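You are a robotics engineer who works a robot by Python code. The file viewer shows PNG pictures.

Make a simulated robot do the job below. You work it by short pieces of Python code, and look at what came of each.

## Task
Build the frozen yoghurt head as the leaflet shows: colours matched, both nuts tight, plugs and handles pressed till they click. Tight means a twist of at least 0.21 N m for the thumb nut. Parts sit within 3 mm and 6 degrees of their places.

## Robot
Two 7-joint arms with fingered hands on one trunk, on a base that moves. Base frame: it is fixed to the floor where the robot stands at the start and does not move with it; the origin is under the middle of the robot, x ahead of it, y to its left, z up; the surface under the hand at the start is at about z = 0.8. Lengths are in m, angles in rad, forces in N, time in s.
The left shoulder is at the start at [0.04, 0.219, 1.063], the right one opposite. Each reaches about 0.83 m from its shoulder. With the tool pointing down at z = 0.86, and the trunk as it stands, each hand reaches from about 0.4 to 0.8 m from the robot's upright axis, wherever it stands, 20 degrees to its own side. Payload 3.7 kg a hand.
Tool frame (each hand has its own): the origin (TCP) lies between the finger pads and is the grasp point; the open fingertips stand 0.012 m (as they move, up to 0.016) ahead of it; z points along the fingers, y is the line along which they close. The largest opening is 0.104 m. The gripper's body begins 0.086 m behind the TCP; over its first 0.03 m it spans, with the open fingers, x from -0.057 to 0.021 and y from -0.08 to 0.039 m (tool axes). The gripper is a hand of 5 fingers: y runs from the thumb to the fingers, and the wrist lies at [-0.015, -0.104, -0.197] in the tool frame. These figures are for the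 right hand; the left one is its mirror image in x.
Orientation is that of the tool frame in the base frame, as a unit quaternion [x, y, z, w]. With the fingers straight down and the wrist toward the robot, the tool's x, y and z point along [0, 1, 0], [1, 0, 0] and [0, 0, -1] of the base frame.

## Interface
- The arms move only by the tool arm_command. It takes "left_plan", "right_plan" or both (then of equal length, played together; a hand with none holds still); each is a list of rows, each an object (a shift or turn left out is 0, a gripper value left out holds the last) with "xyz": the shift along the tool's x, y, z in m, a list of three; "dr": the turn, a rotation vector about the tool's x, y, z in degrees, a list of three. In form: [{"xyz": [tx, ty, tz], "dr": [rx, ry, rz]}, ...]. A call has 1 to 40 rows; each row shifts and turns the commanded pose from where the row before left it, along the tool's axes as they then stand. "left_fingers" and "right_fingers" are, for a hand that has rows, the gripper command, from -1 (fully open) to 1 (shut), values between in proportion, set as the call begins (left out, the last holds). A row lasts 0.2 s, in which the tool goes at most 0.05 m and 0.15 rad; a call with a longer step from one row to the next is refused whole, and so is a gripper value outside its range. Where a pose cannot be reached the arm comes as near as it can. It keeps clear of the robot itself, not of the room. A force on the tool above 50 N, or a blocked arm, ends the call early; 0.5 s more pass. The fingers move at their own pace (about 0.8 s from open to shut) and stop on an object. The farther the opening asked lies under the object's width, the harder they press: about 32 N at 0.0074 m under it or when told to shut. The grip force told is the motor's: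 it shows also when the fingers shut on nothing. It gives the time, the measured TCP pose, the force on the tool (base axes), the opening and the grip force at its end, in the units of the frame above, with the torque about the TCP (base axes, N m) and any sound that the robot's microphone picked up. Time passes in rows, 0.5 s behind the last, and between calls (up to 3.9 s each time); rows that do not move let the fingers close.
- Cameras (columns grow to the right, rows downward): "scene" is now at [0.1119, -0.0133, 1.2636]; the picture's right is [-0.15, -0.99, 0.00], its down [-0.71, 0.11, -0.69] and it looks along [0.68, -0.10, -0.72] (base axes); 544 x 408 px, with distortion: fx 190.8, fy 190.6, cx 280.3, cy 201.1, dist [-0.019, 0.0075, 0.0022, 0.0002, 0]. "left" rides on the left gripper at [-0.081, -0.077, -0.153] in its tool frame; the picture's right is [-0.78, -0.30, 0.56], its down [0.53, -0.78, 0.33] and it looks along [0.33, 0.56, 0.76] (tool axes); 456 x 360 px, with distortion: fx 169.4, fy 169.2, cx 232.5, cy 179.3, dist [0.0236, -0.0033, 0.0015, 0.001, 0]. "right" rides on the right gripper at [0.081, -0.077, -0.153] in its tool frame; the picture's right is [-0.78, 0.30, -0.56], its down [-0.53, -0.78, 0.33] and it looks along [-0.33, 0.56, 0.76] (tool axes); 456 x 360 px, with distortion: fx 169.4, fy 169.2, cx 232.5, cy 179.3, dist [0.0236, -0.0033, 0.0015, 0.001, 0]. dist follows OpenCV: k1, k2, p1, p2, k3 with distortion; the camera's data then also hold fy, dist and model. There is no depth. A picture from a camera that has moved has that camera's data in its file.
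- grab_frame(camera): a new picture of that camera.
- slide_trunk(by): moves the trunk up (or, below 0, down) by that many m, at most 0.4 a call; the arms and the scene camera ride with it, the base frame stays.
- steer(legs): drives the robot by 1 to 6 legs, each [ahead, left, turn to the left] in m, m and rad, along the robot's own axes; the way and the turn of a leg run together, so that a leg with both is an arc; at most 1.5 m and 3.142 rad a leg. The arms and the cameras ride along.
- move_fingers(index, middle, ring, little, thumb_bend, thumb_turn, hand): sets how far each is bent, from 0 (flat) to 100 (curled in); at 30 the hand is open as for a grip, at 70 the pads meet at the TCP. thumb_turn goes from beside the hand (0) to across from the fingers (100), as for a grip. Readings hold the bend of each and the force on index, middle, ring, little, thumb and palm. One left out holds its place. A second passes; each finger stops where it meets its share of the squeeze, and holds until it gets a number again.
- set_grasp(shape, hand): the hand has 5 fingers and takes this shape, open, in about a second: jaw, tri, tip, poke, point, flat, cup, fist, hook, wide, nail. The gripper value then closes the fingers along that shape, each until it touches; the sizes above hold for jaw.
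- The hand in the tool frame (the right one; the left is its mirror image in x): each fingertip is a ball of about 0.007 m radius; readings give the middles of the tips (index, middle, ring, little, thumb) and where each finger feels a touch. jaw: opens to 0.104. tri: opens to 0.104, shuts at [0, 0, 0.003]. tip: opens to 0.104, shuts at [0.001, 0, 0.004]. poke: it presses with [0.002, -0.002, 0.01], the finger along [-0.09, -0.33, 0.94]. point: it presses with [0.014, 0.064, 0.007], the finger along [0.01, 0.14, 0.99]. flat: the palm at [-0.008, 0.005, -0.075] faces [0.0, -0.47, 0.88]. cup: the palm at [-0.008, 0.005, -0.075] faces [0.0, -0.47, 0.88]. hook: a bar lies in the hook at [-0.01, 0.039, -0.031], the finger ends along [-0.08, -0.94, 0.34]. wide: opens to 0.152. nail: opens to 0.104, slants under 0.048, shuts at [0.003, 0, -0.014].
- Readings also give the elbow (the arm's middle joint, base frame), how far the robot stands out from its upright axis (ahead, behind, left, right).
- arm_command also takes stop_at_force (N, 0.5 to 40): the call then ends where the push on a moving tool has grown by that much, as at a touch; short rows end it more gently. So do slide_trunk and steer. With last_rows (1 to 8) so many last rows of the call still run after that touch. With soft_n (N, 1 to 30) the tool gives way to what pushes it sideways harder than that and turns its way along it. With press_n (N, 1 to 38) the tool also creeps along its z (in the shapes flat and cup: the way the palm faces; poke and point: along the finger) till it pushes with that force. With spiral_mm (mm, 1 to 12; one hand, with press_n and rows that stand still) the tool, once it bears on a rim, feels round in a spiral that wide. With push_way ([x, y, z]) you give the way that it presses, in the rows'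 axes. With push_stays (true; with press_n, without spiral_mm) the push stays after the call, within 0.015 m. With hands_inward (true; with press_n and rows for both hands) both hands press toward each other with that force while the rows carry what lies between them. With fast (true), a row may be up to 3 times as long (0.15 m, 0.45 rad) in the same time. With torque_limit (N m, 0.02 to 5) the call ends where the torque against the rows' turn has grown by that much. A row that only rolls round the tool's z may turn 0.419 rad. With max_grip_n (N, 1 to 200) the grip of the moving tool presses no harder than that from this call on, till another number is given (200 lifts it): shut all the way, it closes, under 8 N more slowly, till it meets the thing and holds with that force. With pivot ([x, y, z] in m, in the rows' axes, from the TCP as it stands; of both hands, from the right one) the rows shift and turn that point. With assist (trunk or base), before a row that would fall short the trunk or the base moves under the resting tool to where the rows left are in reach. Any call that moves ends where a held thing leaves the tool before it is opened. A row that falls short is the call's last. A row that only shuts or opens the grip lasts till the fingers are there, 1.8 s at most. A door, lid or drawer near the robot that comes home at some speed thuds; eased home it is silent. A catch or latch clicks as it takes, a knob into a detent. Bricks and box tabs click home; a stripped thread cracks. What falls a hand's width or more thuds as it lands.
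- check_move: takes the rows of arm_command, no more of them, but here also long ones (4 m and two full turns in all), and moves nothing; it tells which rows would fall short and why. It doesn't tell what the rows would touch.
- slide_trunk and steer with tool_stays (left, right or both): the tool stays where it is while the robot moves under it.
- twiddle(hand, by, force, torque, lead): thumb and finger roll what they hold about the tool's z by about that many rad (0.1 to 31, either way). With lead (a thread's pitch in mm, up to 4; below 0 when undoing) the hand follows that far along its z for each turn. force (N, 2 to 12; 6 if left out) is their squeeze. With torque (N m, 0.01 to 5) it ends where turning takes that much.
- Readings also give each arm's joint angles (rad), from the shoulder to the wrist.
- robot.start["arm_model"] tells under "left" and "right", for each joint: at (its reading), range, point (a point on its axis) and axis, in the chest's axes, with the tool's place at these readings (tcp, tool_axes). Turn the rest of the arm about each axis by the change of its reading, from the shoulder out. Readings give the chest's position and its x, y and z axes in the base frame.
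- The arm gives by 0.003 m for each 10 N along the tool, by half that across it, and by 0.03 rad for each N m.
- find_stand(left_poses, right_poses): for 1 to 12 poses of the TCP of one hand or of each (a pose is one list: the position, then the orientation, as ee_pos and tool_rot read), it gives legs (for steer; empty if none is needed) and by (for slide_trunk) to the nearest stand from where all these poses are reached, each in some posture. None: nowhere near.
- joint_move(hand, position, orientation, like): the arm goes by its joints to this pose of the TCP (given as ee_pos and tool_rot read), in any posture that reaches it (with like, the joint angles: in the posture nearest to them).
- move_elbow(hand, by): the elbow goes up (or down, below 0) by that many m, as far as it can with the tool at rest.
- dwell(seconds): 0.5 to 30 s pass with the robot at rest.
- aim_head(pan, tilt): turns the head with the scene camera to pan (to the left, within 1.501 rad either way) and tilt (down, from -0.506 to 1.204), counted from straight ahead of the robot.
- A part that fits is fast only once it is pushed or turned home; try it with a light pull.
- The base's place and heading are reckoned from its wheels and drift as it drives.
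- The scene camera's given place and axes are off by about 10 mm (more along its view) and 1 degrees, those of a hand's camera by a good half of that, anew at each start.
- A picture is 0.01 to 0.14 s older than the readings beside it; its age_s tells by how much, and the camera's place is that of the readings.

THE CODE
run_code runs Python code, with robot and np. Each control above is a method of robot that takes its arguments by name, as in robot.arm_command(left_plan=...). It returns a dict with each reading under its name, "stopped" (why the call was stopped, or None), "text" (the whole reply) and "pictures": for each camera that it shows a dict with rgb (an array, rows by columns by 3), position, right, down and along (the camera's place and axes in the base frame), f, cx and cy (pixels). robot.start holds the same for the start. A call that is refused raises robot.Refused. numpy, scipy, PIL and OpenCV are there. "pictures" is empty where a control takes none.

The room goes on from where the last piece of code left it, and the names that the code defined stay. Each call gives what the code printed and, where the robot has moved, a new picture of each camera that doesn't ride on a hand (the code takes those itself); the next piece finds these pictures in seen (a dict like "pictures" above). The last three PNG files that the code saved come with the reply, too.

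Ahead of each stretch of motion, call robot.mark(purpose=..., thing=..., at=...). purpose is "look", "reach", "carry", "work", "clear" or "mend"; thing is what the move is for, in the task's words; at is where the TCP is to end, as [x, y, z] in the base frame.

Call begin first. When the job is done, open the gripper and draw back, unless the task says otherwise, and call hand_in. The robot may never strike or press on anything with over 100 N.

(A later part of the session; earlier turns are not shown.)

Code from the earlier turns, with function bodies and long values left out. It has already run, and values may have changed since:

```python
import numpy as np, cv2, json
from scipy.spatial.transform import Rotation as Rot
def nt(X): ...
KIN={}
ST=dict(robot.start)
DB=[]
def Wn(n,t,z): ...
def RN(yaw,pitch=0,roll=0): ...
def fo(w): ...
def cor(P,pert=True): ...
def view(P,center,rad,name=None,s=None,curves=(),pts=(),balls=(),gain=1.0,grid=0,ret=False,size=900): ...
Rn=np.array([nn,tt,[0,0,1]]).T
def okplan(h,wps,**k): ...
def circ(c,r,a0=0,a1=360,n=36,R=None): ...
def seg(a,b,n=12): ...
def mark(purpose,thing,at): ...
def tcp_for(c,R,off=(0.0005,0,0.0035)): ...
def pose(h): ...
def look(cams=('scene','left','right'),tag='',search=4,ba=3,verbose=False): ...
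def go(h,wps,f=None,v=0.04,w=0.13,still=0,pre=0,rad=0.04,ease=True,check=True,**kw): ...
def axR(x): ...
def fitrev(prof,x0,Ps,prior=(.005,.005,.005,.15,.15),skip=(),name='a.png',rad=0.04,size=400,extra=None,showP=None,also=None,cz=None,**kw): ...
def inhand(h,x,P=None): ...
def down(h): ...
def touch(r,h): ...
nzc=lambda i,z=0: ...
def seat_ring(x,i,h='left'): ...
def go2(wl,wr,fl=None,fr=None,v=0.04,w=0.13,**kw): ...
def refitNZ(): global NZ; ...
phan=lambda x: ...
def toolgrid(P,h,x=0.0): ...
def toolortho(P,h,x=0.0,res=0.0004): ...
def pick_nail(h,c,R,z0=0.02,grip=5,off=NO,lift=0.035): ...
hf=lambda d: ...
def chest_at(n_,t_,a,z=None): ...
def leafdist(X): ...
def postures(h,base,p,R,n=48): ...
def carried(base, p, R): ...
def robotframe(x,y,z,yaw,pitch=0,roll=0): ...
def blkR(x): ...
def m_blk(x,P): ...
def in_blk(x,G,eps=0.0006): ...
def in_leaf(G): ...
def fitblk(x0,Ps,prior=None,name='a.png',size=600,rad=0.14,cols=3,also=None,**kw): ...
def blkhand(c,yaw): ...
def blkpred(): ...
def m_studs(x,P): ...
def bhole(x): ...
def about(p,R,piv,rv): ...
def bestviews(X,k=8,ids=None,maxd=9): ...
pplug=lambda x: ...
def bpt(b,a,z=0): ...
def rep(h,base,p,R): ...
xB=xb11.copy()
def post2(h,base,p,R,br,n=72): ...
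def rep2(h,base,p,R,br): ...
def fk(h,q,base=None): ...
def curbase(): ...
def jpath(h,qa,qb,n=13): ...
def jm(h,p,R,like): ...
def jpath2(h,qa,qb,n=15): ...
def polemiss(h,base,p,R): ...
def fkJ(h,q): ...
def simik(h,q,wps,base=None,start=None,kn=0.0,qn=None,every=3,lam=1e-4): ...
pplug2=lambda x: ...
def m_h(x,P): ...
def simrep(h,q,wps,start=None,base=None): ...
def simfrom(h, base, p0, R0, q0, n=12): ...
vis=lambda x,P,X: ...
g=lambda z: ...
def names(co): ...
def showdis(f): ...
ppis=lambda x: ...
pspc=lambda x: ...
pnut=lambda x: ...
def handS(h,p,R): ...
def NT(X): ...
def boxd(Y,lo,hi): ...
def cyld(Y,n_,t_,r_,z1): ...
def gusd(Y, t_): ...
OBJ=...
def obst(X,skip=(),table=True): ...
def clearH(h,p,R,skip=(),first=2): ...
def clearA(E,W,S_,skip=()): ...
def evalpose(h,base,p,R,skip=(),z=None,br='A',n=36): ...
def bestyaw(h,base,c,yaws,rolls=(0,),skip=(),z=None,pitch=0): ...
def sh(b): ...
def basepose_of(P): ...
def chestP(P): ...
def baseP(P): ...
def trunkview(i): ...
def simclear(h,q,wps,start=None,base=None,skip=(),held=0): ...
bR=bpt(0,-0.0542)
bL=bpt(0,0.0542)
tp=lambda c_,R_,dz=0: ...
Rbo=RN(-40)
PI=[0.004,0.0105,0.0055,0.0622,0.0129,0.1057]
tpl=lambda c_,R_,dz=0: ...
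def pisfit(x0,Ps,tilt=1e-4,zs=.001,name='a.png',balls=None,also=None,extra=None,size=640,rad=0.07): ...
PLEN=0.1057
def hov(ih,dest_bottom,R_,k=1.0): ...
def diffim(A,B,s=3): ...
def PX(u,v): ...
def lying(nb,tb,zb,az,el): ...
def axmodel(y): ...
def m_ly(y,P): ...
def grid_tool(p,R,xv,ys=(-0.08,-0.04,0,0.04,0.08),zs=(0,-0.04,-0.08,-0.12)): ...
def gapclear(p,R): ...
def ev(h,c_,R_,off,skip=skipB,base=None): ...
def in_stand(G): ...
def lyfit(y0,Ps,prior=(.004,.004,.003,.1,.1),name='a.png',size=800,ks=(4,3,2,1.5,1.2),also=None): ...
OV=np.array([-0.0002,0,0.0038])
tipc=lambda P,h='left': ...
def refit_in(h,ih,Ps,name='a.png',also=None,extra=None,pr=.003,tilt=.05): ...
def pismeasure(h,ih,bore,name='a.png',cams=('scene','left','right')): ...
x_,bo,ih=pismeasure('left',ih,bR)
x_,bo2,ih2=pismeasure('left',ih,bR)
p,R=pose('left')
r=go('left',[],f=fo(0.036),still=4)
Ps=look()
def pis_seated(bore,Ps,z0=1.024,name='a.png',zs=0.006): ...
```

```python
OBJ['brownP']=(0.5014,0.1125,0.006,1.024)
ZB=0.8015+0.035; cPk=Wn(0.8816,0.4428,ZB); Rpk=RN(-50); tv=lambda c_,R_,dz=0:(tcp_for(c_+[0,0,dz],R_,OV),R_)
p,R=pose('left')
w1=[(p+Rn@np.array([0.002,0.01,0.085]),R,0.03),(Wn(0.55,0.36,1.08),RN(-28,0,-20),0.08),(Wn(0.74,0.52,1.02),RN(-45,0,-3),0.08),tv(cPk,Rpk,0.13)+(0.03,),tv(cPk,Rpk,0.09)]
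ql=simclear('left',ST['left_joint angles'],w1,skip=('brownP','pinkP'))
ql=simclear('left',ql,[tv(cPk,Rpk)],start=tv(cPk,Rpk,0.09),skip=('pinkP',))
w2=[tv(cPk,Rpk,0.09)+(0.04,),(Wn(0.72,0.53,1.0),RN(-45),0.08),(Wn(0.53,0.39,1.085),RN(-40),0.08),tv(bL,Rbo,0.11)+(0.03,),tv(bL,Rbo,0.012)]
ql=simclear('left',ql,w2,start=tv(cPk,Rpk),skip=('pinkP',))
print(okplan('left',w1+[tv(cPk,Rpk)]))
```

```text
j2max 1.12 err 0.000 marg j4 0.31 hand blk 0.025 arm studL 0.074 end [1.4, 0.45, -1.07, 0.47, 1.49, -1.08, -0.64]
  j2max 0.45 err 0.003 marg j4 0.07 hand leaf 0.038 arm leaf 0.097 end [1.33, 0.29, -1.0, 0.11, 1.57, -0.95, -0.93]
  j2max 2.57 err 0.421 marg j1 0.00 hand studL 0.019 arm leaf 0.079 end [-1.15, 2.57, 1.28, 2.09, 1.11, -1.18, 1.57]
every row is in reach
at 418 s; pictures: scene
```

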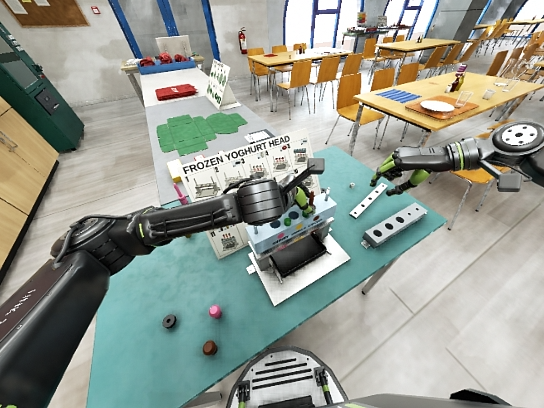

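```python
for yaw,pitch,roll in((-50,0,0),(-40,0,0),(-32,0,0),(-40,5,0),(-45,6,0),(-50,0,8),(-45,4,5)):
    R_=RN(yaw,pitch,roll); p_=tv(cPk,R_)[0]; W=p_+R_@KIN['left']['w']; c_,Rb_=chest_at(*curbase()); dd=np.linalg.norm(W-c_-Rb_@KIN['left']['pt'][1])
    print(yaw,pitch,roll,'d %.3f'%dd,ev('left',cPk,R_,OV,skip=('pinkP',)),min(clearH('left',p_+[0,0,z_],R_,('pinkP',)) for z_ in np.arange(0.01,0.14,0.01)))
print(KIN['left']['dist'][[0,5,10,20,30]],KIN['left']['q4'][[0,5,10,20,30]])
```

```text
-50 0 0 d 0.615 hand table 0.052 | none (np.float64(0.03826037704510682), 'leaf')
-40 0 0 d 0.601 hand leaf 0.045 | n=29 m0.46 arm leaf 0.098 q [1.3, 0.5, -1.5, 0.5, 1.7, -0.8, -0.5] elb [0.54, 0.61, 1.09] (np.float64(0.022529835963462093), 'leaf')
-32 0 0 d 0.593 hand leaf 0.041 | n=29 m0.59 arm leaf 0.089 q [1.3, 0.5, -1.3, 0.6, 1.4, -0.8, -0.1] elb [0.53, 0.62, 1.08] (np.float64(0.01548070371183189), 'leaf')
-40 5 0 d 0.590 hand leaf 0.046 | n=28 m0.63 arm leaf 0.110 q [1.2, 0.6, -1.3, 0.7, 1.6, -0.7, -0.4] elb [0.53, 0.64, 1.08] (np.float64(0.022778012062237472), 'leaf')
-45 6 0 d 0.595 hand table 0.048 | n=28 m0.56 arm leaf 0.118 q [1.3, 0.5, -1.4, 0.6, 1.9, -0.7, -0.6] elb [0.53, 0.64, 1.09] (np.float64(0.03378380163930818), 'leaf')
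-50 0 8 d 0.596 hand leaf 0.042 | n=29 m0.55 arm leaf 0.092 q [1.3, 0.5, -1.5, 0.6, 1.7, -0.8, -0.6] elb [0.54, 0.62, 1.09] (np.float64(0.017196961317014675), 'leaf')
-45 4 5 d 0.588 hand leaf 0.043 | n=29 m0.65 arm leaf 0.102 q [1.2, 0.5, -1.3, 0.7, 1.5, -0.7, -0.4] elb [0.53, 0.64, 1.08] (np.float64(0.018249323370744065), 'leaf')
[0.6114 0.6113 0.6111 0.6102 0.6088] [0.1281 0.1591 0.1902 0.2523 0.3144]
at 418 s; pictures: none, as the robot has not moved
```

```python
Rpk=RN(-44,4,0); p,R=pose('left')
w1=[(p+Rn@np.array([0.002,0.008,0.08]),R,0.03),(Wn(0.55,0.36,1.08),RN(-28,0,-20),0.08),(Wn(0.76,0.545,1.0),RN(-42,3,-3),0.08),(tv(cPk,Rpk,0.10)[0]+Rn@np.array([0,0.015,0]),Rpk,0.02),tv(cPk,Rpk,0.085)]
ql=simclear('left',ST['left_joint angles'],w1,skip=('brownP','pinkP'))
mark('reach','pink piston',tv(cPk,Rpk)[0])
r=go('left',w1,f=fo(0.044))
Ps=look(('scene','left')); x_=pisfit(np.r_[0.8816,0.4428,0.908,0,0],Ps,also=tipc,extra=in_leaf); print(r['left_fingertips'])
```

```text
j2max 1.17 err 0.000 marg j4 0.31 hand blk 0.025 arm studL 0.074 end [1.33, 0.57, -1.1, 0.73, 1.44, -0.96, -0.4]
t=423.4 stopped: None | 
  left nt [0.8823 0.443  0.9255] F [-0.2, 0.3, 0.4] M [0.03, 0.01, -0.02] w 0.0416 gf 0.1 ff [0.0, 0.0, 0.1, 0.1, 0.0, 0.1]
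   err mm [ 1.6 -0.3  0.4] deg [ 0.1 -0.   0.1] q [ 1.31  0.6  -1.08  0.78  1.41 -0.97 -0.37]
imgs [('scene', 232, 125), ('left', 233, 9)] [('l', [0.8825, 0.443, 0.9254])]
fit [ 0.8827  0.4431  0.9081  0.     -0.      0.004   0.0105  0.0055  0.0622  0.0129  0.1057] sd [0.4 0.1 0.6 0.1 0.1 0.  0.  0.  0.  0.  0. ] res [(232, 0.18, 200), (233, 0.25, 196)]
[[-0.0092, 0.0296, 0.0035], [0.0079, 0.0289, 0.0047], [0.0253, -0.0065, -0.0558], [0.0372, -0.0085, -0.0617], [0.0, -0.0302, 0.003]]
at 423 s; pictures: scene, a.png
```

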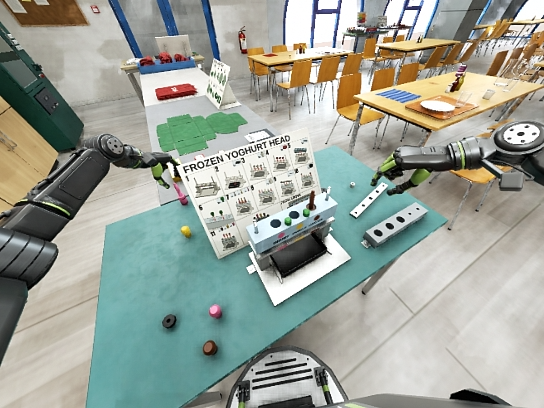

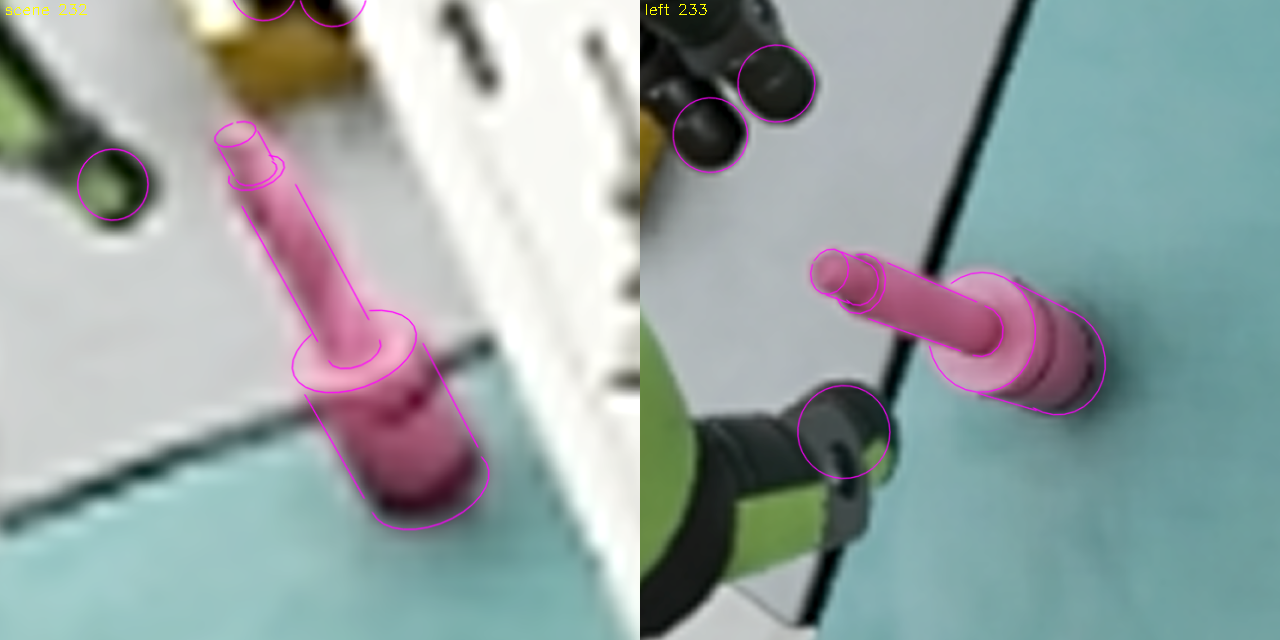

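```python
ZB=0.839; cPk=Wn(x_[0],x_[1],ZB); OV=np.array([-0.0003,0,0.0036])
r=go('left',[tv(cPk,Rpk,0.06)+(0.005,),tv(cPk,Rpk,0.018)],v=0.02)
Ps=look(('scene','left')); x_=pisfit(x_,Ps,name=None,extra=in_leaf); cPk=Wn(x_[0],x_[1],ZB)
r=go('left',[tv(cPk,Rpk)],v=0.005,stop_at_force=2,ease=False); print(touch(r,'left'))
Ps=look(('scene','left')); x_=pisfit(x_,Ps,also=tipc,extra=in_leaf); p,R=pose('left'); print('piston axis in tool',R.T@(Wn(x_[0],x_[1],ZB)-p),'top',R.T@(Wn(*x_[:3])-p))
```

```text
t=424.9 stopped: None | 
  left nt [0.8831 0.4435 0.86  ] F [0.2, 0.6, 0.1] M [0.04, 0.03, -0.01] w 0.0416 gf 0.0 ff [0.1, 0.0, 0.0, 0.1, 0.0, 0.1]
   err mm [ 0.8  0.  -1.1] deg [ 0.1 -0.   0.1] q [ 1.22  0.55 -1.08  0.66  1.46 -0.86 -0.48]
imgs [('scene', 234, 125), ('left', 235, 6)] [('l', [0.8837, 0.4433, 0.8601])]
fit [ 0.8834  0.4434  0.9079  0.     -0.      0.004   0.0105  0.0055  0.0622  0.0129  0.1057] sd [0.4 0.1 0.5 0.1 0.1 0.  0.  0.  0.  0.  0. ] res [(234, 0.22, 200), (235, 0.32, 195)]
t=426.0 stopped: None | 
  left nt [0.8832 0.444  0.8426] F [0.6, -0.3, -0.6] M [0.02, -0.01, 0.01] w 0.0416 gf 0.0 ff [0.0, 0.0, 0.0, 0.0, 0.0, 0.1]
   err mm [-0.5  0.4  0.1] deg [-0.1  0.  -0.1] q [ 1.2   0.53 -1.07  0.64  1.46 -0.83 -0.51]
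[]
imgs [('scene', 236, 125), ('left', 237, 5)] [('l', [0.8836, 0.4439, 0.8428])]
fit [ 0.8831  0.4437  0.9081 -0.     -0.      0.004   0.0105  0.0055  0.0622  0.0129  0.1057] sd [0.4 0.1 0.4 0.1 0.1 0.  0.  0.  0.  0.  0. ] res [(236, 0.23, 171), (237, 0.25, 170)]
piston axis in tool [-0.0005 -0.0004  0.0038] top [-0.0005  0.0045 -0.0651]
at 426 s; pictures: scene, a.png
```

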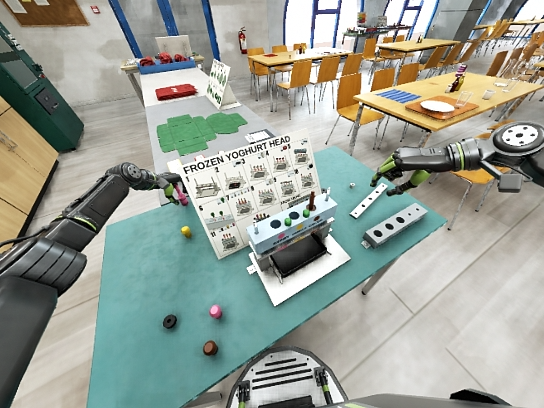

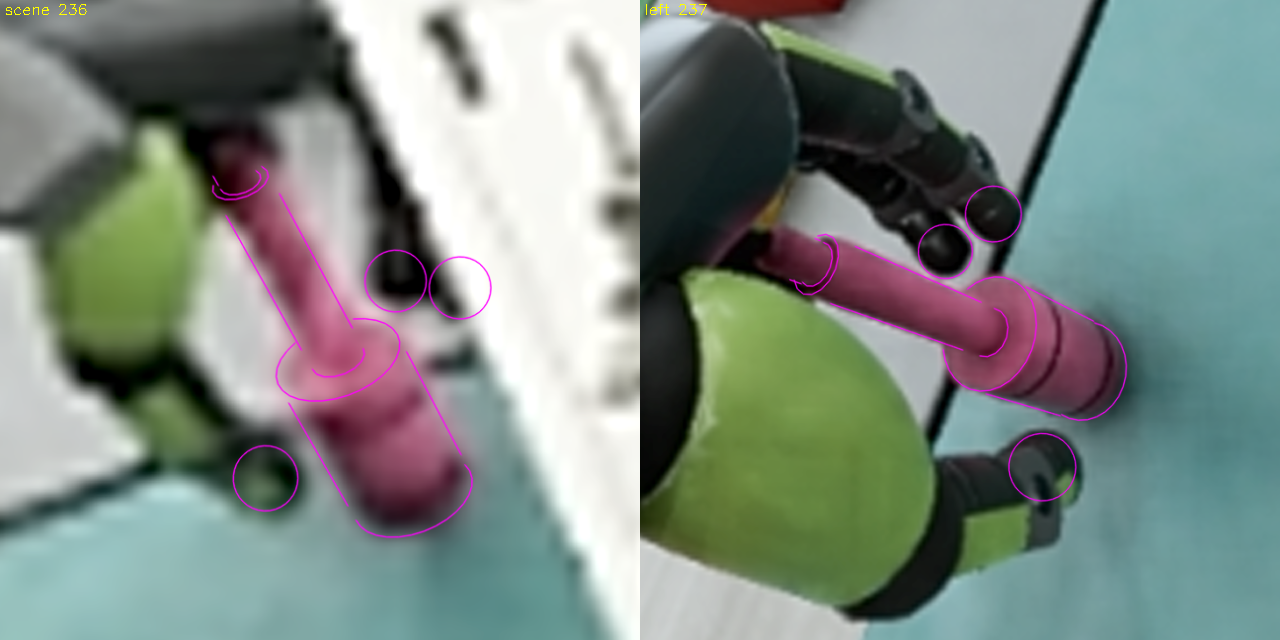

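```python
r=go('left',[],f=1,still=7,max_grip_n=10); print(r['left_fingertips'],touch(r,'left'))
assert r['left_grip_width']>0.015
mark('carry','pink piston',bL+[0,0,0.015])
r=go('left',[(tv(cPk,Rpk,0.035)[0]+Rn@np.array([-0.003,0.005,0]),Rpk)],v=0.015); print(r['left_fingertips'],touch(r,'left'))
Ps=look(('scene','left')); p,R=pose('left'); x_=pisfit(np.r_[nt(p+R@np.array([-0.0005,0.0045,-0.0651])),0,0],Ps,tilt=0.1,zs=0.003,extra=in_leaf); ih=inhand('left',x_); print(ih)
```

```text
t=428.3 stopped: None | 
  left nt [0.8833 0.4441 0.843 ] F [0.8, -0.4, 0.1] M [0.0, -0.01, -0.01] w 0.0164 gf 9.7 ff [5.1, 5.5, 0.0, 0.0, 10.1, 0.0]
[[-0.0089, 0.0137, 0.0044], [0.0093, 0.0148, 0.0041], [0.0252, -0.0063, -0.0637], [0.0356, -0.0075, -0.069], [-0.0001, -0.0202, 0.0031]] ['left_touch: [[-0.007, 0.0088, 0.0043], [0.0074, 0.0105, 0.0034], -, -, [0.0001, -0.0151, 0.0025]]']
t=429.5 stopped: None | 
  left nt [0.8793 0.4489 0.8781] F [0.6, 0.3, -0.6] M [-0.01, 0.01, -0.03] w 0.0164 gf 10.0 ff [5.0, 5.4, 0.0, 0.1, 10.1, 0.0]
   err mm [-2.3  0.2  1. ] deg [-0.  -0.2 -0.1] q [ 1.23  0.6  -1.07  0.78  1.42 -0.89 -0.4 ]
[[-0.0089, 0.0137, 0.0044], [0.0093, 0.0148, 0.0041], [0.0252, -0.0054, -0.0652], [0.0373, -0.0062, -0.0703], [-0.0001, -0.0202, 0.0031]] ['left_touch: [[-0.0068, 0.0095, 0.0045], [0.0073, 0.01, 0.0047], -, -, [0.0002, -0.0153, 0.0031]]']
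imgs [('scene', 238, 125), ('left', 239, 7)] [('l', [0.8792, 0.4488, 0.8787])]
fit [ 0.8784  0.4501  0.9438 -0.0072 -0.0056  0.004   0.0105  0.0055  0.0622  0.0129  0.1057] sd [1.1 0.2 0.8 3.  7.5 0.  0.  0.  0.  0.  0. ] res [(238, 0.23, 145), (239, 0.33, 132)]
(array([ 0.0004,  0.0031, -0.0651]), array([ 0.0035,  0.0608, -0.9981]))
at 430 s; pictures: scene, a.png
```

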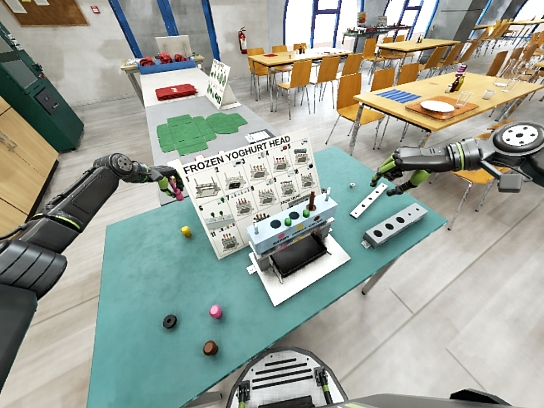

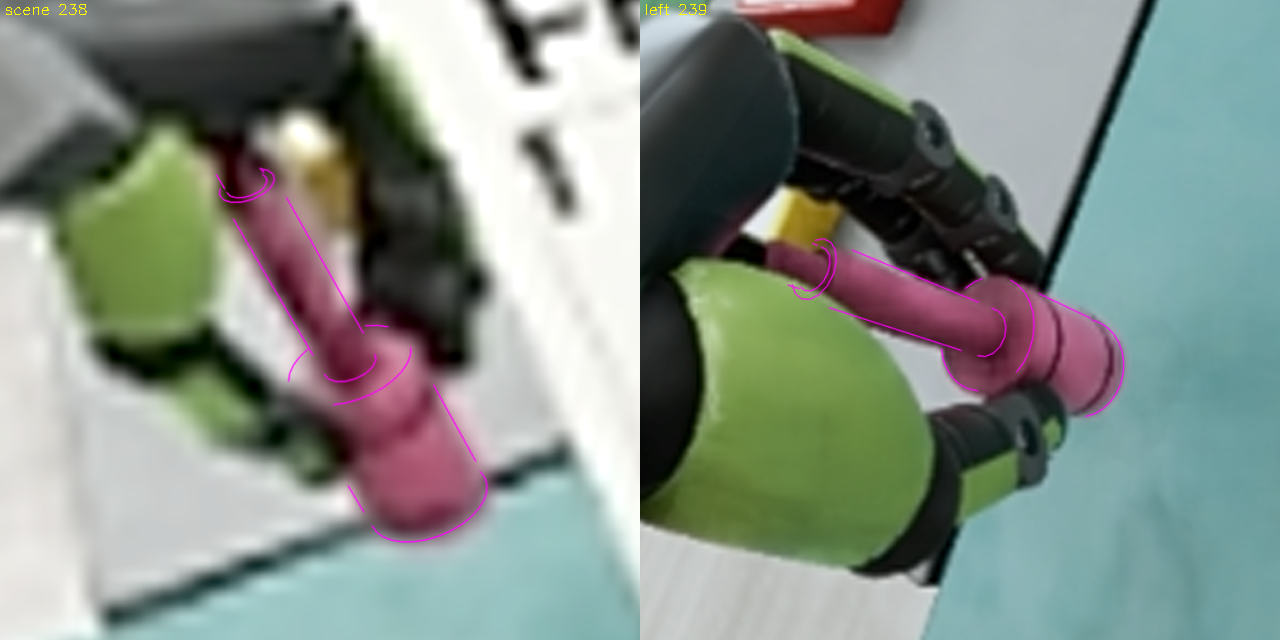

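```python
Rbo=RN(-40,4,0)
w2=[(Wn(0.84,0.515,0.94),Rpk,0.05),(Wn(0.66,0.52,0.98),Rpk,0.08),(Wn(0.55,0.39,1.08),RN(-42,4),0.06),hov(ih,bL+[0,0,0.075],Rbo)+(0.03,),hov(ih,bL+[0,0,0.006],Rbo)]
ql=simclear('left',ST['left_joint angles'],w2,skip=('pinkP',))
r=go('left',w2); print(r['left_fingertips'],touch(r,'left'))
x_,bo,ih=pismeasure('left',ih,bL); print(ih)
```

```text
j2max 1.28 err 0.000 marg j4 0.24 hand studL 0.027 arm leaf 0.116 end [1.46, 0.32, -1.31, 2.07, 0.89, -1.65, 1.27]
t=433.8 stopped: None | 
  left nt [0.4993 0.2185 1.0131] F [-0.3, -0.5, -0.1] M [-0.01, 0.02, 0.0] w 0.0158 gf 10.1 ff [5.1, 5.4, 0.0, 0.0, 9.9, 0.1]
   err mm [-0.2 -3.5 -0.6] deg [-0.   0.3 -0.3] q [ 1.48  0.33 -1.33  2.08  0.91 -1.63  1.3 ]
[[-0.0089, 0.0137, 0.0044], [0.0082, 0.015, 0.0049], [0.025, -0.0046, -0.0667], [0.0364, -0.0046, -0.071], [0.0005, -0.0183, 0.0026]] ['left_touch: [[-0.007, 0.011, 0.0043], [0.0065, 0.0107, 0.0049], -, -, [-0.0004, -0.0142, 0.0029]]']
imgs [('scene', 240, 50), ('left', 241, 57), ('right', 242, 77)] [('l', [0.4988, 0.2179, 1.0133]), ('r', [0.4256, -0.0466, 1.0281])]
fit [ 0.5007  0.2203  1.0779 -0.0261  0.0283  0.004   0.0105  0.0055  0.0622  0.0129  0.1057] sd [0.3 0.2 0.2 2.7 4.1 0.  0.  0.  0.  0.  0. ] res [(240, 0.22, 49), (241, 0.39, 124), (242, 0.26, 141)]
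fit [ 0.4997  0.1671  0.9671  0.0015 -0.0001  0.0225] sd [0.1 0.1 0.1 1.3 1.6 1. ] res [(240, 0.14, 270), (241, 0.22, 221), (242, 0.18, 268)]
bottom - bore mm [-0.8 -3.8  5.2] tilt [-0.0261  0.0283]
(array([ 0.003 ,  0.0037, -0.0645]), array([ 0.0382,  0.0639, -0.9972]))
at 434 s; pictures: scene, a.png
```

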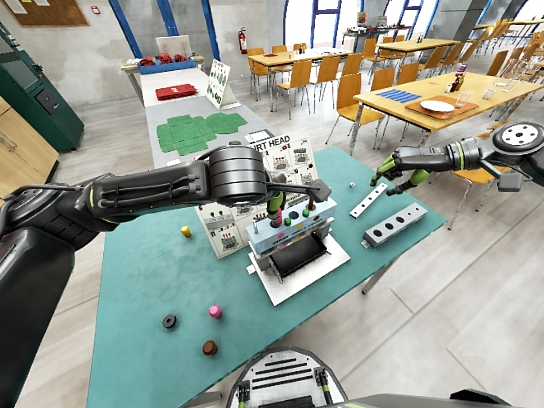

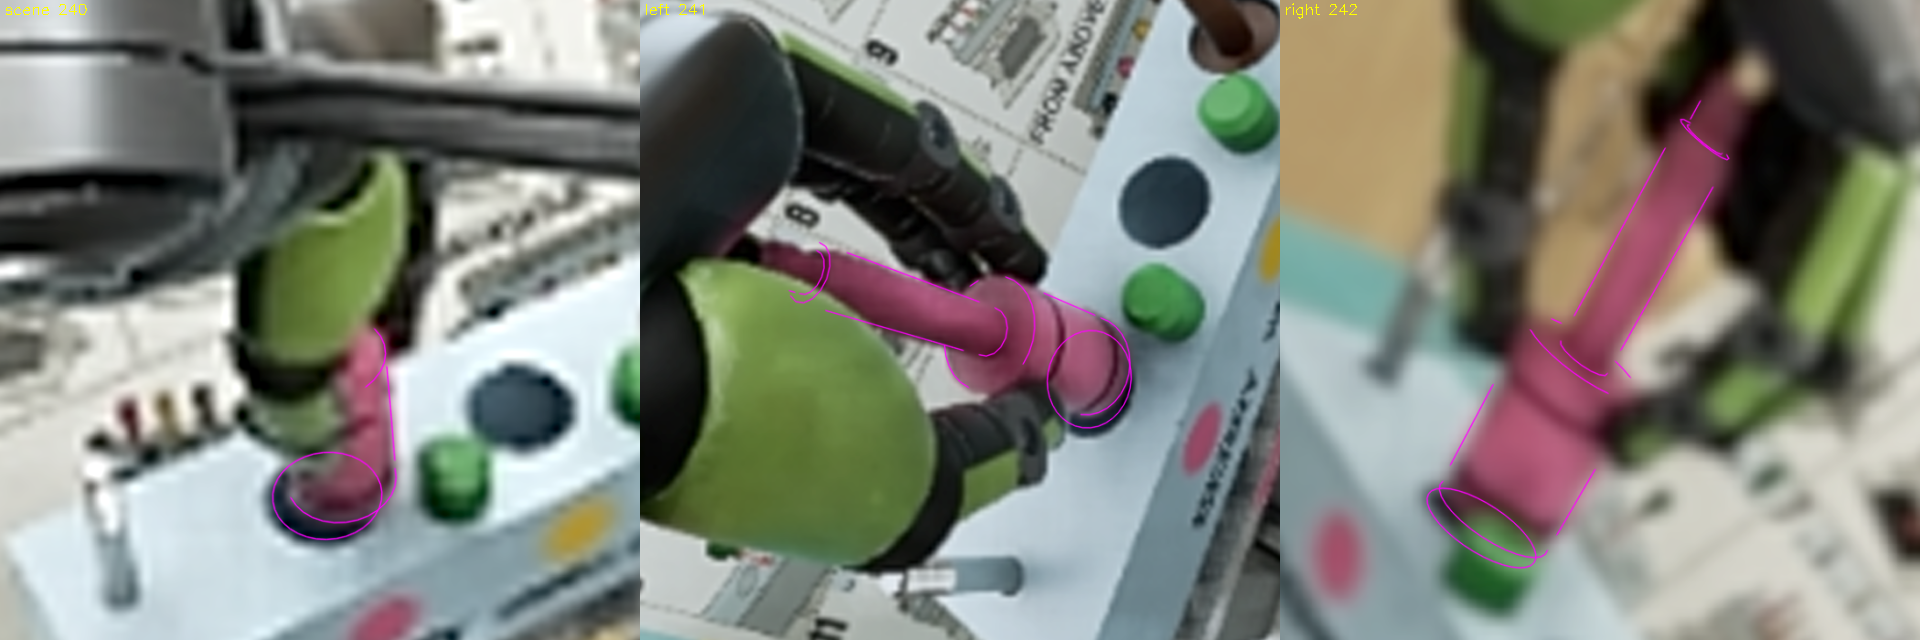

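```python
p,R=pose('left')
r=go('left',[hov(ih,bo+[0,0,0.003],R,0.8)+(0.0005,),hov(ih,bo+[0,0,-0.021],R,0.8)],v=0.003,w=0.03,ease=False,stop_at_force=3); print(r['left_fingertips'],touch(r,'left'))
x_,bo2,ih2=pismeasure('left',ih,bL); print(ih2)
```

```text
t=436.1 stopped: None | 
  left nt [0.4976 0.2208 0.9881] F [0.6, -0.4, -0.9] M [0.03, 0.01, -0.02] w 0.0171 gf 10.1 ff [5.1, 5.8, 0.0, 0.0, 10.7, 0.1]
   err mm [-1.1  1.3  2. ] deg [-0.   0.3  0.4] q [ 1.44  0.33 -1.38  2.1   0.84 -1.63  1.32]
[[-0.0089, 0.0137, 0.0044], [0.0089, 0.0149, 0.0039], [0.025, -0.0046, -0.0667], [0.0364, -0.0046, -0.071], [0.0005, -0.0183, 0.0026]] ['left_touch: [[-0.0073, 0.0094, 0.0036], [0.0079, 0.0109, 0.0039], -, -, [-0.0003, -0.0139, 0.003]]']
imgs [('scene', 243, 67), ('left', 244, 56), ('right', 245, 79)] [('l', [0.4983, 0.2213, 0.9885]), ('r', [0.4255, -0.0468, 1.0281])]
fit [ 0.4974  0.2214  1.0526  0.0114 -0.0206  0.004   0.0105  0.0055  0.0622  0.0129  0.1057] sd [0.4 0.2 0.3 3.5 6.6 0.  0.  0.  0.  0.  0. ] res [(243, 0.17, 21), (244, 0.41, 109), (245, 0.16, 106)]
fit [0.4996 0.1671 0.9672 0.0011 0.0002 0.0228] sd [0.1 0.1 0.2 1.3 1.6 1.1] res [(243, 0.18, 261), (244, 0.22, 213), (245, 0.18, 254)]
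bottom - bore mm [  1.3   1.4 -20.2] tilt [ 0.0114 -0.0206]
(array([ 0.0013,  0.0032, -0.064 ]), array([ 0.0049,  0.053 , -0.9986]))
at 436 s; pictures: scene, a.png
```

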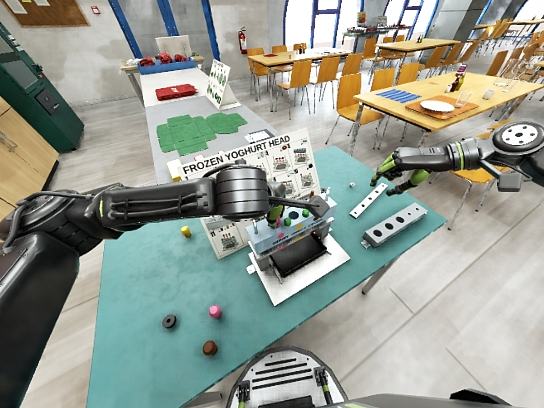

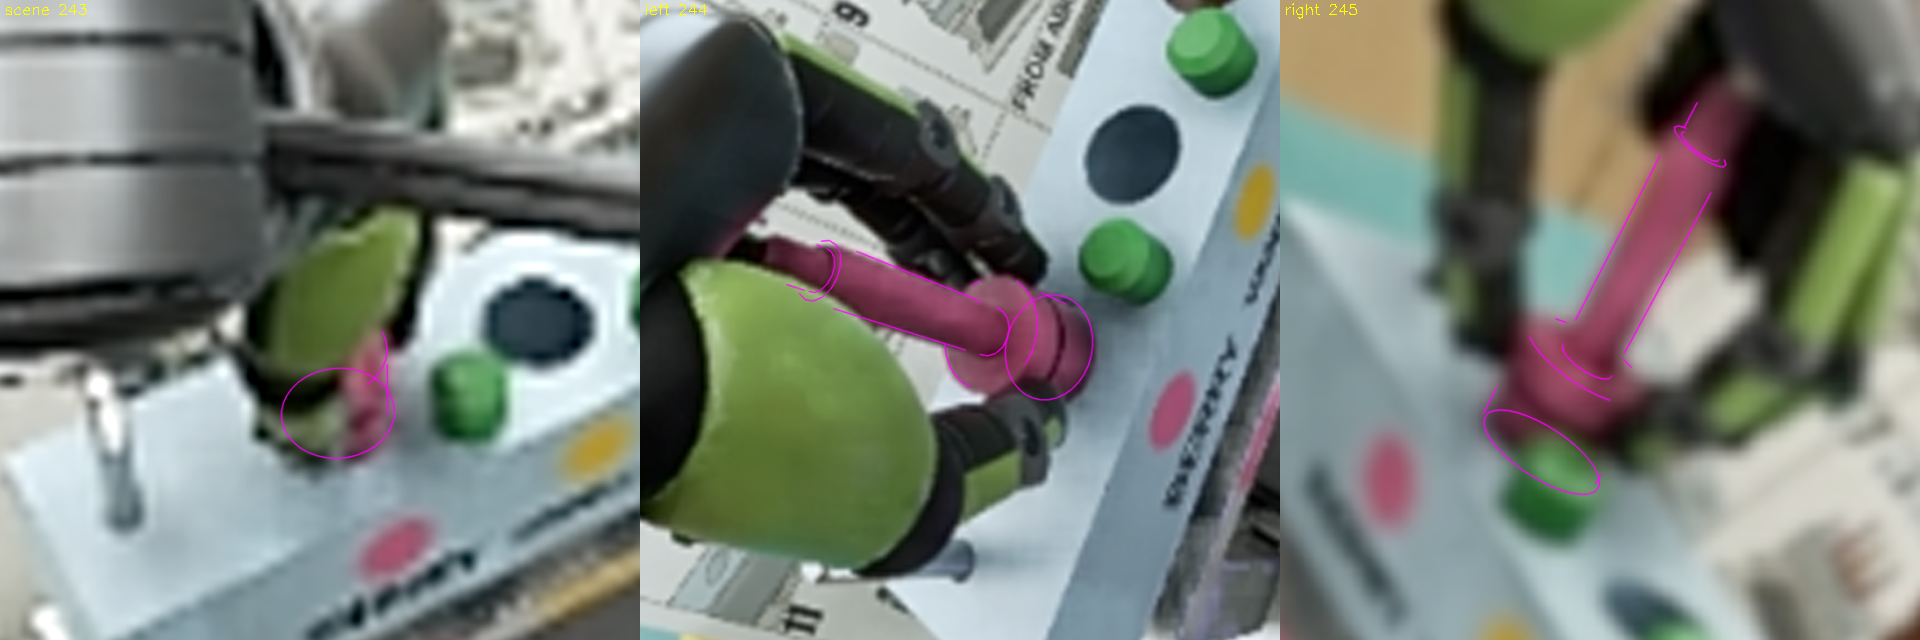

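```python
p,R=pose('left')
mark('clear','pink piston',p+[0,0,0.07])
r=go('left',[],f=fo(0.034),still=3)
Ps=look(); x_=pis_seated(bL,Ps); xPk=x_.copy()
OBJ['pinkP']=(x_[0],x_[1],0.006,1.024)
SP2=Wn(0.8927,0.2694,0.811); res=[]
for base in[(0.12,0.40,-55),(0.12,0.40,-70),(0.12,0.43,-65),(0.14,0.40,-60)]:
  for z_ in(1.158,1.06):
    for yaw in range(-90,-35,10):
      for roll,pitch in((0,0),(-8,0),(-8,6),(0,6),(-15,6)):
        R_=RN(yaw,pitch,roll); p_=tcp_for(SP2,R_,OV); ch=clearH('left',p_,R_,('yellowP',))
        o_=evalpose('left',base,p_,R_,('yellowP',),z=z_,n=18)
        if o_ and o_[0][5]<0.59: b_=max(o_,key=lambda a:a[2][0] if a[1]>0.3 else -1); res.append((b_[2][0],ch,yaw,pitch,roll,base,z_,b_))
res.sort(key=lambda a:-a[0])
seen_=set()
for a in res:
    key=(a[3],a[4],a[6])
    if key in seen_: continue
    seen_.add(key); print(round(a[0],3),a[7][2][1],np.round(a[1][0],3),a[1][1],a[2:7],np.round(a[7][3],1),np.round(a[7][4],2),round(a[7][5],3))
```

```text
t=438.5 stopped: None | 
  left nt [0.4985 0.2219 0.9882] F [0.1, 0.0, 0.0] M [-0.02, 0.0, 0.03] w 0.0355 gf 0.0 ff [0.0, 0.0, 0.1, 0.1, 0.1, 0.0]
imgs [('scene', 246, 65), ('left', 247, 56), ('right', 248, 73)] [('l', [0.4989, 0.222, 0.9884]), ('r', [0.4255, -0.0468, 1.0281])]
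fit [0.4986 0.2219 1.024  0.0013 0.0049 0.004  0.0105 0.0055 0.0622 0.0129 0.1057] sd [ 0.3  0.1  0.3  5.4 10.7  0.   0.   0.   0.   0.   0. ] res [(246, 0.45, 2), (247, 0.34, 96), (248, 0.18, 99)]
0.072 leaf 0.021 table (-60, 6, -15, (0.14, 0.4, -60), 1.06) [ 0.7  1.4 -0.7  1.   2.  -0.9 -0.5] [0.65 0.57 1.01] 0.549
0.065 leaf 0.022 table (-70, 6, -8, (0.14, 0.4, -60), 1.06) [ 0.8  1.4 -0.8  1.   2.  -1.  -0.7] [0.65 0.57 1.02] 0.551
0.061 leaf 0.022 table (-80, 6, 0, (0.14, 0.4, -60), 1.06) [ 0.5  1.2 -0.2  1.1  1.7 -1.2 -0.8] [0.64 0.56 0.97] 0.547
0.053 leaf 0.021 table (-60, 6, -15, (0.14, 0.4, -60), 1.158) [ 0.6  1.2 -0.7  0.9  2.1 -0.8 -0.7] [0.64 0.55 1.06] 0.57
0.053 leaf 0.026 table (-60, 0, -8, (0.14, 0.4, -60), 1.06) [ 0.6  1.2 -0.3  1.1  1.5 -1.2 -0.3] [0.64 0.56 0.97] 0.54
0.047 leaf 0.022 table (-60, 6, -8, (0.14, 0.4, -60), 1.158) [ 0.3  1.1 -0.2  1.   1.6 -0.9 -0.6] [0.62 0.56 1.02] 0.549
0.046 leaf 0.026 table (-80, 0, 0, (0.14, 0.4, -60), 1.06) [ 0.7  1.2 -0.4  1.   1.6 -1.2 -0.8] [0.65 0.54 0.98] 0.552
0.044 leaf 0.022 table (-80, 6, 0, (0.14, 0.4, -60), 1.158) [ 0.7  1.2 -0.8  0.9  2.1 -0.9 -1.1] [0.65 0.55 1.07] 0.566
0.035 leaf 0.026 table (-60, 0, -8, (0.14, 0.4, -60), 1.158) [ 0.5  1.1 -0.3  1.   1.5 -1.  -0.5] [0.63 0.54 1.03] 0.558
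0.03 leaf 0.026 table (-70, 0, 0, (0.14, 0.4, -60), 1.158) [ 0.5  1.1 -0.3  1.   1.5 -1.  -0.7] [0.63 0.54 1.03] 0.553
at 439 s; pictures: scene, a.png
```

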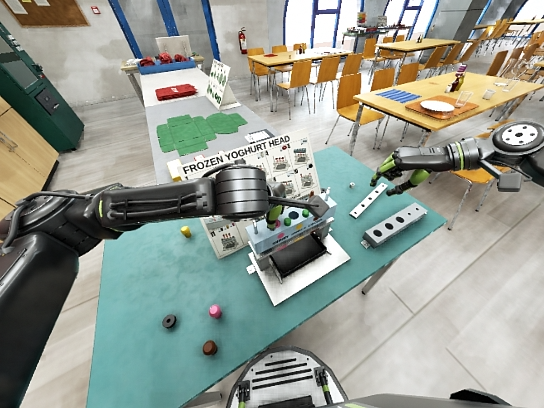

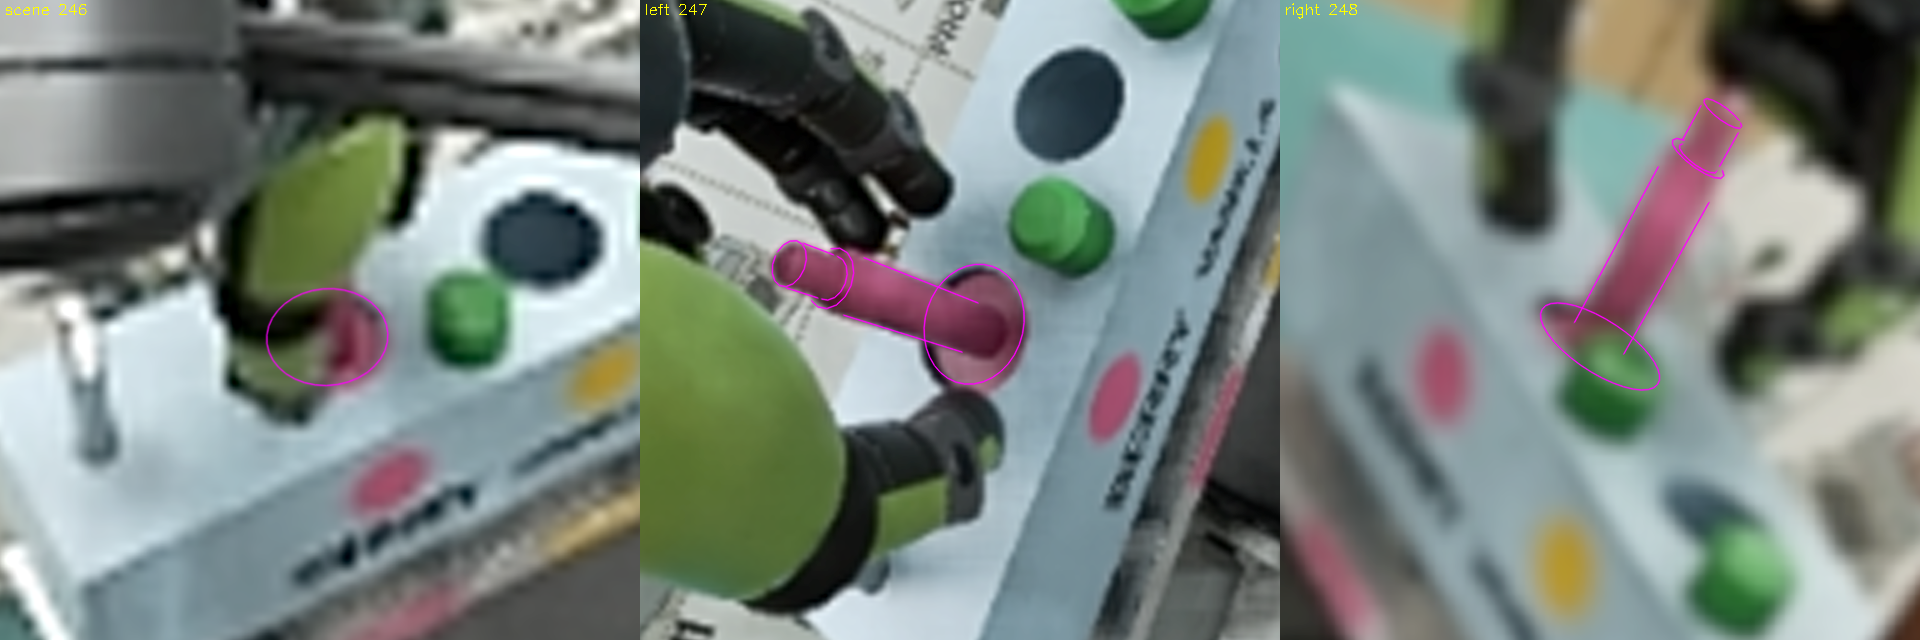

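```python
p,R=pose('left'); skipS=('yellowP',)
def simbase(h,b0,b1,p0,R0,q0,n=12,skip=()):
    q=np.array(q0,float); rg=KIN[h]['rg']; js=[]; cl=[]
    for s in np.linspace(0,1,n+1)[1:]:
        c,Rb=chest_at(*(np.array(b0)+(np.array(b1)-np.array(b0))*s))
        for it in range(5):
            p_,R_,J,E=fkJ(h,q); e=np.r_[Rb.T@(p0-c)-p_,Rot.from_matrix(Rb.T@R0@R_.T).as_rotvec()]
            q=np.clip(q+J.T@np.linalg.solve(J@J.T+1e-4*np.eye(6),e),rg[:,0],rg[:,1])
        js.append(q[1]); cl.append(clearA(c+Rb@E,p0+R0@KIN[h]['w'],c+Rb@KIN[h]['pt'][1],skip))
    print('  base: j2max %.2f err %.3f arm'%(max(js),np.linalg.norm(e[:3])),min(cl),np.round(q,2).tolist()); return q
pH=Wn(0.865,0.44,0.915); RH=RN(-50,5)
w1=[(p+[0,0,0.085],R,0.03),(Wn(0.57,0.41,1.07),RN(-42,4),0.08),(Wn(0.75,0.545,1.0),RN(-45,4),0.08),(pH,RH)]
q1=simclear('left',ST['left_joint angles'],w1,skip=skipS+('pinkP',))
for S3b in[(0.13,0.40,-50),(0.13,0.40,-58),(0.13,0.42,-55)]:
    print(S3b); q2=simbase('left',curbase(),S3b,pH,RH,q1,skip=skipS)
    for yaw,pitch,roll in((-75,5,0),(-65,5,-8),(-80,6,0)):
        RS=RN(yaw,pitch,roll); q3=simclear('left',q2,[(tv(SP2,RS,0.05)[0]+Rn@np.array([0,0.01,0]),RS,0.02),tv(SP2,RS)],start=(pH,RH),base=S3b,skip=skipS)
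```

```text
j2max 1.20 err 0.000 marg j4 0.27 hand studL 0.019 arm leaf 0.118 end [1.27, 0.62, -1.08, 0.81, 1.5, -0.96, -0.49]
(0.13, 0.4, -50)
  base: j2max 1.63 err 0.000 arm (np.float64(0.11798250116612484), 'leaf') [0.82, 1.63, -1.07, 1.46, 1.84, -0.61, -0.28]
  j2max 1.63 err 0.000 marg j4 0.64 hand leaf 0.011 arm leaf 0.027 end [1.0, 0.91, -0.96, 0.68, 1.87, -0.91, -1.01]
  j2max 1.63 err 0.000 marg j4 0.59 hand leaf 0.011 arm leaf 0.029 end [1.0, 0.9, -0.96, 0.63, 1.89, -0.91, -0.85]
  j2max 1.63 err 0.000 marg j4 0.52 hand leaf 0.015 arm leaf 0.022 end [1.03, 0.87, -0.95, 0.55, 1.93, -0.99, -1.19]
(0.13, 0.4, -58)
  base: j2max 1.87 err 0.000 arm (np.float64(0.11798250116612484), 'leaf') [0.81, 1.87, -1.27, 1.52, 2.16, -0.46, -0.48]
  j2max 1.87 err 0.000 marg j5 0.70 hand leaf 0.011 arm leaf 0.034 end [0.89, 1.19, -1.1, 0.86, 2.13, -0.78, -1.01]
  j2max 1.87 err 0.000 marg j5 0.70 hand leaf 0.011 arm leaf 0.038 end [0.88, 1.18, -1.09, 0.82, 2.16, -0.79, -0.85]
  j2max 1.87 err 0.000 marg j5 0.64 hand leaf 0.015 arm leaf 0.033 end [0.93, 1.16, -1.13, 0.77, 2.22, -0.86, -1.18]
(0.13, 0.42, -55)
  base: j2max 1.75 err 0.000 arm (np.float64(0.11798250116612484), 'leaf') [0.8, 1.75, -1.15, 1.51, 1.92, -0.52, -0.28]
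  j2max 1.75 err 0.000 marg j4 0.73 hand leaf 0.011 arm leaf 0.035 end [0.94, 1.03, -1.0, 0.77, 1.94, -0.85, -0.97]
  j2max 1.75 err 0.000 marg j4 0.69 hand leaf 0.011 arm leaf 0.039 end [0.94, 1.02, -0.99, 0.72, 1.97, -0.85, -0.8]
  j2max 1.75 err 0.000 marg j4 0.63 hand leaf 0.015 arm leaf 0.033 end [0.97, 0.99, -1.0, 0.66, 2.02, -0.93, -1.14]
at 439 s; pictures: none, as the robot has not moved
```

```python
def sweepclear(h,bases,p0,R0,q,skip=(),n=16):
    b0=np.array(bases[0]); c0,R0b=chest_at(*b0); E_=fkJ(h,q)[3]; pr=R0b.T@(p0-c0); Rr=R0b.T@R0; ch=[];ca=[];tr=[]
    for a_,b_ in zip(bases[:-1],bases[1:]):
        for s in np.linspace(0,1,n+1):
            c,Rb=chest_at(*(np.array(a_)+(np.array(b_)-np.array(a_))*s)); P_=c+Rb@pr; R_=Rb@Rr
            ch.append(clearH(h,P_,R_,skip,first=0)); ca.append(clearA(c+Rb@E_,P_+R_@KIN[h]['w'],c+Rb@KIN[h]['pt'][1],skip)); tr.append(nt(P_))
    tr=np.array(tr); print('  sweep',h,'hand %.3f %s'%min(ch),'arm %.3f %s'%min(ca),'end',np.round(tr[-1],3),'nmax %.2f'%tr[:,0].max())
for S3b,RS in (((0.13,0.41,-58),RN(-76,5)),((0.13,0.41,-62),RN(-76,5)),((0.13,0.41,-55),RN(-70,6,-6))):
    pS=Wn(0.889,0.305,0.862); cS_=carried(S3b,pS,RS); print(S3b,np.round(nt(cS_[0]),3))
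    w1=[(p+[0,0,0.085],R,0.03),(Wn(0.58,0.41,1.07),RN(-40,4),0.08),(Wn(0.72,0.62,0.98),RN(-38,4),0.1),cS_]
    q1=simclear('left',ST['left_joint angles'],w1,skip=skipS+('pinkP',)); print('   elbow z',fk('left',q1)[2][2])
    sweepclear('left',[curbase(),S3b],*cS_,q1,skipS); sweepclear('right',[curbase(),S3b],*pose('right'),ST['right_joint angles'])
    q3=simclear('left',q1,[tv(SP2,RS,0.035)+(0.02,),tv(SP2,RS)],start=(pS,RS),base=S3b,skip=skipS)
G=cor(DB[232]); view(G,Wn(1.0,0.4,0.82),45,'a.png',curves=[seg(Wn(n_,0.1,0.80),Wn(n_,0.6,0.80),20) for n_ in(0.9,1.0,1.1)]+[seg(Wn(0.9,t_,0.80),Wn(1.2,t_,0.80),20) for t_ in(0.3,0.4,0.5)])
```

```text
(0.13, 0.41, -58) [0.78  0.78  0.862]
  j2max 1.46 err 0.000 marg j4 0.28 hand studL 0.019 arm studL 0.128 end [0.93, 1.33, -1.11, 1.01, 2.13, -0.83, -0.95]
   elbow z 1.1129085230695026
  sweep left hand 0.045 leaf arm 0.060 leaf end [0.889 0.305 0.862] nmax 0.89
  sweep right hand 0.096 blk arm 0.283 studR end [ 0.103 -0.133  1.028] nmax 0.43
  j2max 1.33 err 0.000 marg j5 0.73 hand table 0.023 arm leaf 0.033 end [0.92, 1.16, -1.11, 0.83, 2.12, -0.8, -1.02]
(0.13, 0.41, -62) [0.752 0.825 0.862]
  j2max 1.53 err 0.000 marg j4 0.28 hand studL 0.019 arm studL 0.128 end [0.9, 1.45, -1.2, 1.06, 2.29, -0.77, -1.02]
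   elbow z 1.1324783662067557
  sweep left hand 0.045 leaf arm 0.061 leaf end [0.889 0.305 0.862] nmax 0.89
  sweep right hand 0.096 blk arm 0.283 studR end [ 0.065 -0.129  1.028] nmax 0.43
  j2max 1.45 err 0.000 marg j5 0.57 hand table 0.023 arm leaf 0.034 end [0.88, 1.29, -1.19, 0.9, 2.28, -0.74, -1.07]
(0.13, 0.41, -55) [0.799 0.745 0.862]
  j2max 1.44 err 0.000 marg j4 0.28 hand studL 0.019 arm studL 0.128 end [0.97, 1.22, -1.07, 0.91, 2.09, -0.89, -0.86]
   elbow z 1.0985561388375815
  sweep left hand 0.048 table arm 0.063 leaf end [0.889 0.305 0.862] nmax 0.89
  sweep right hand 0.096 blk arm 0.283 studR end [ 0.131 -0.133  1.028] nmax 0.43
  j2max 1.22 err 0.000 marg j4 0.67 hand table 0.022 arm leaf 0.036 end [0.96, 1.04, -1.06, 0.71, 2.09, -0.86, -0.96]
a.png img 232 x0,y0,s 144 135 10
at 439 s; pictures: a.png
```

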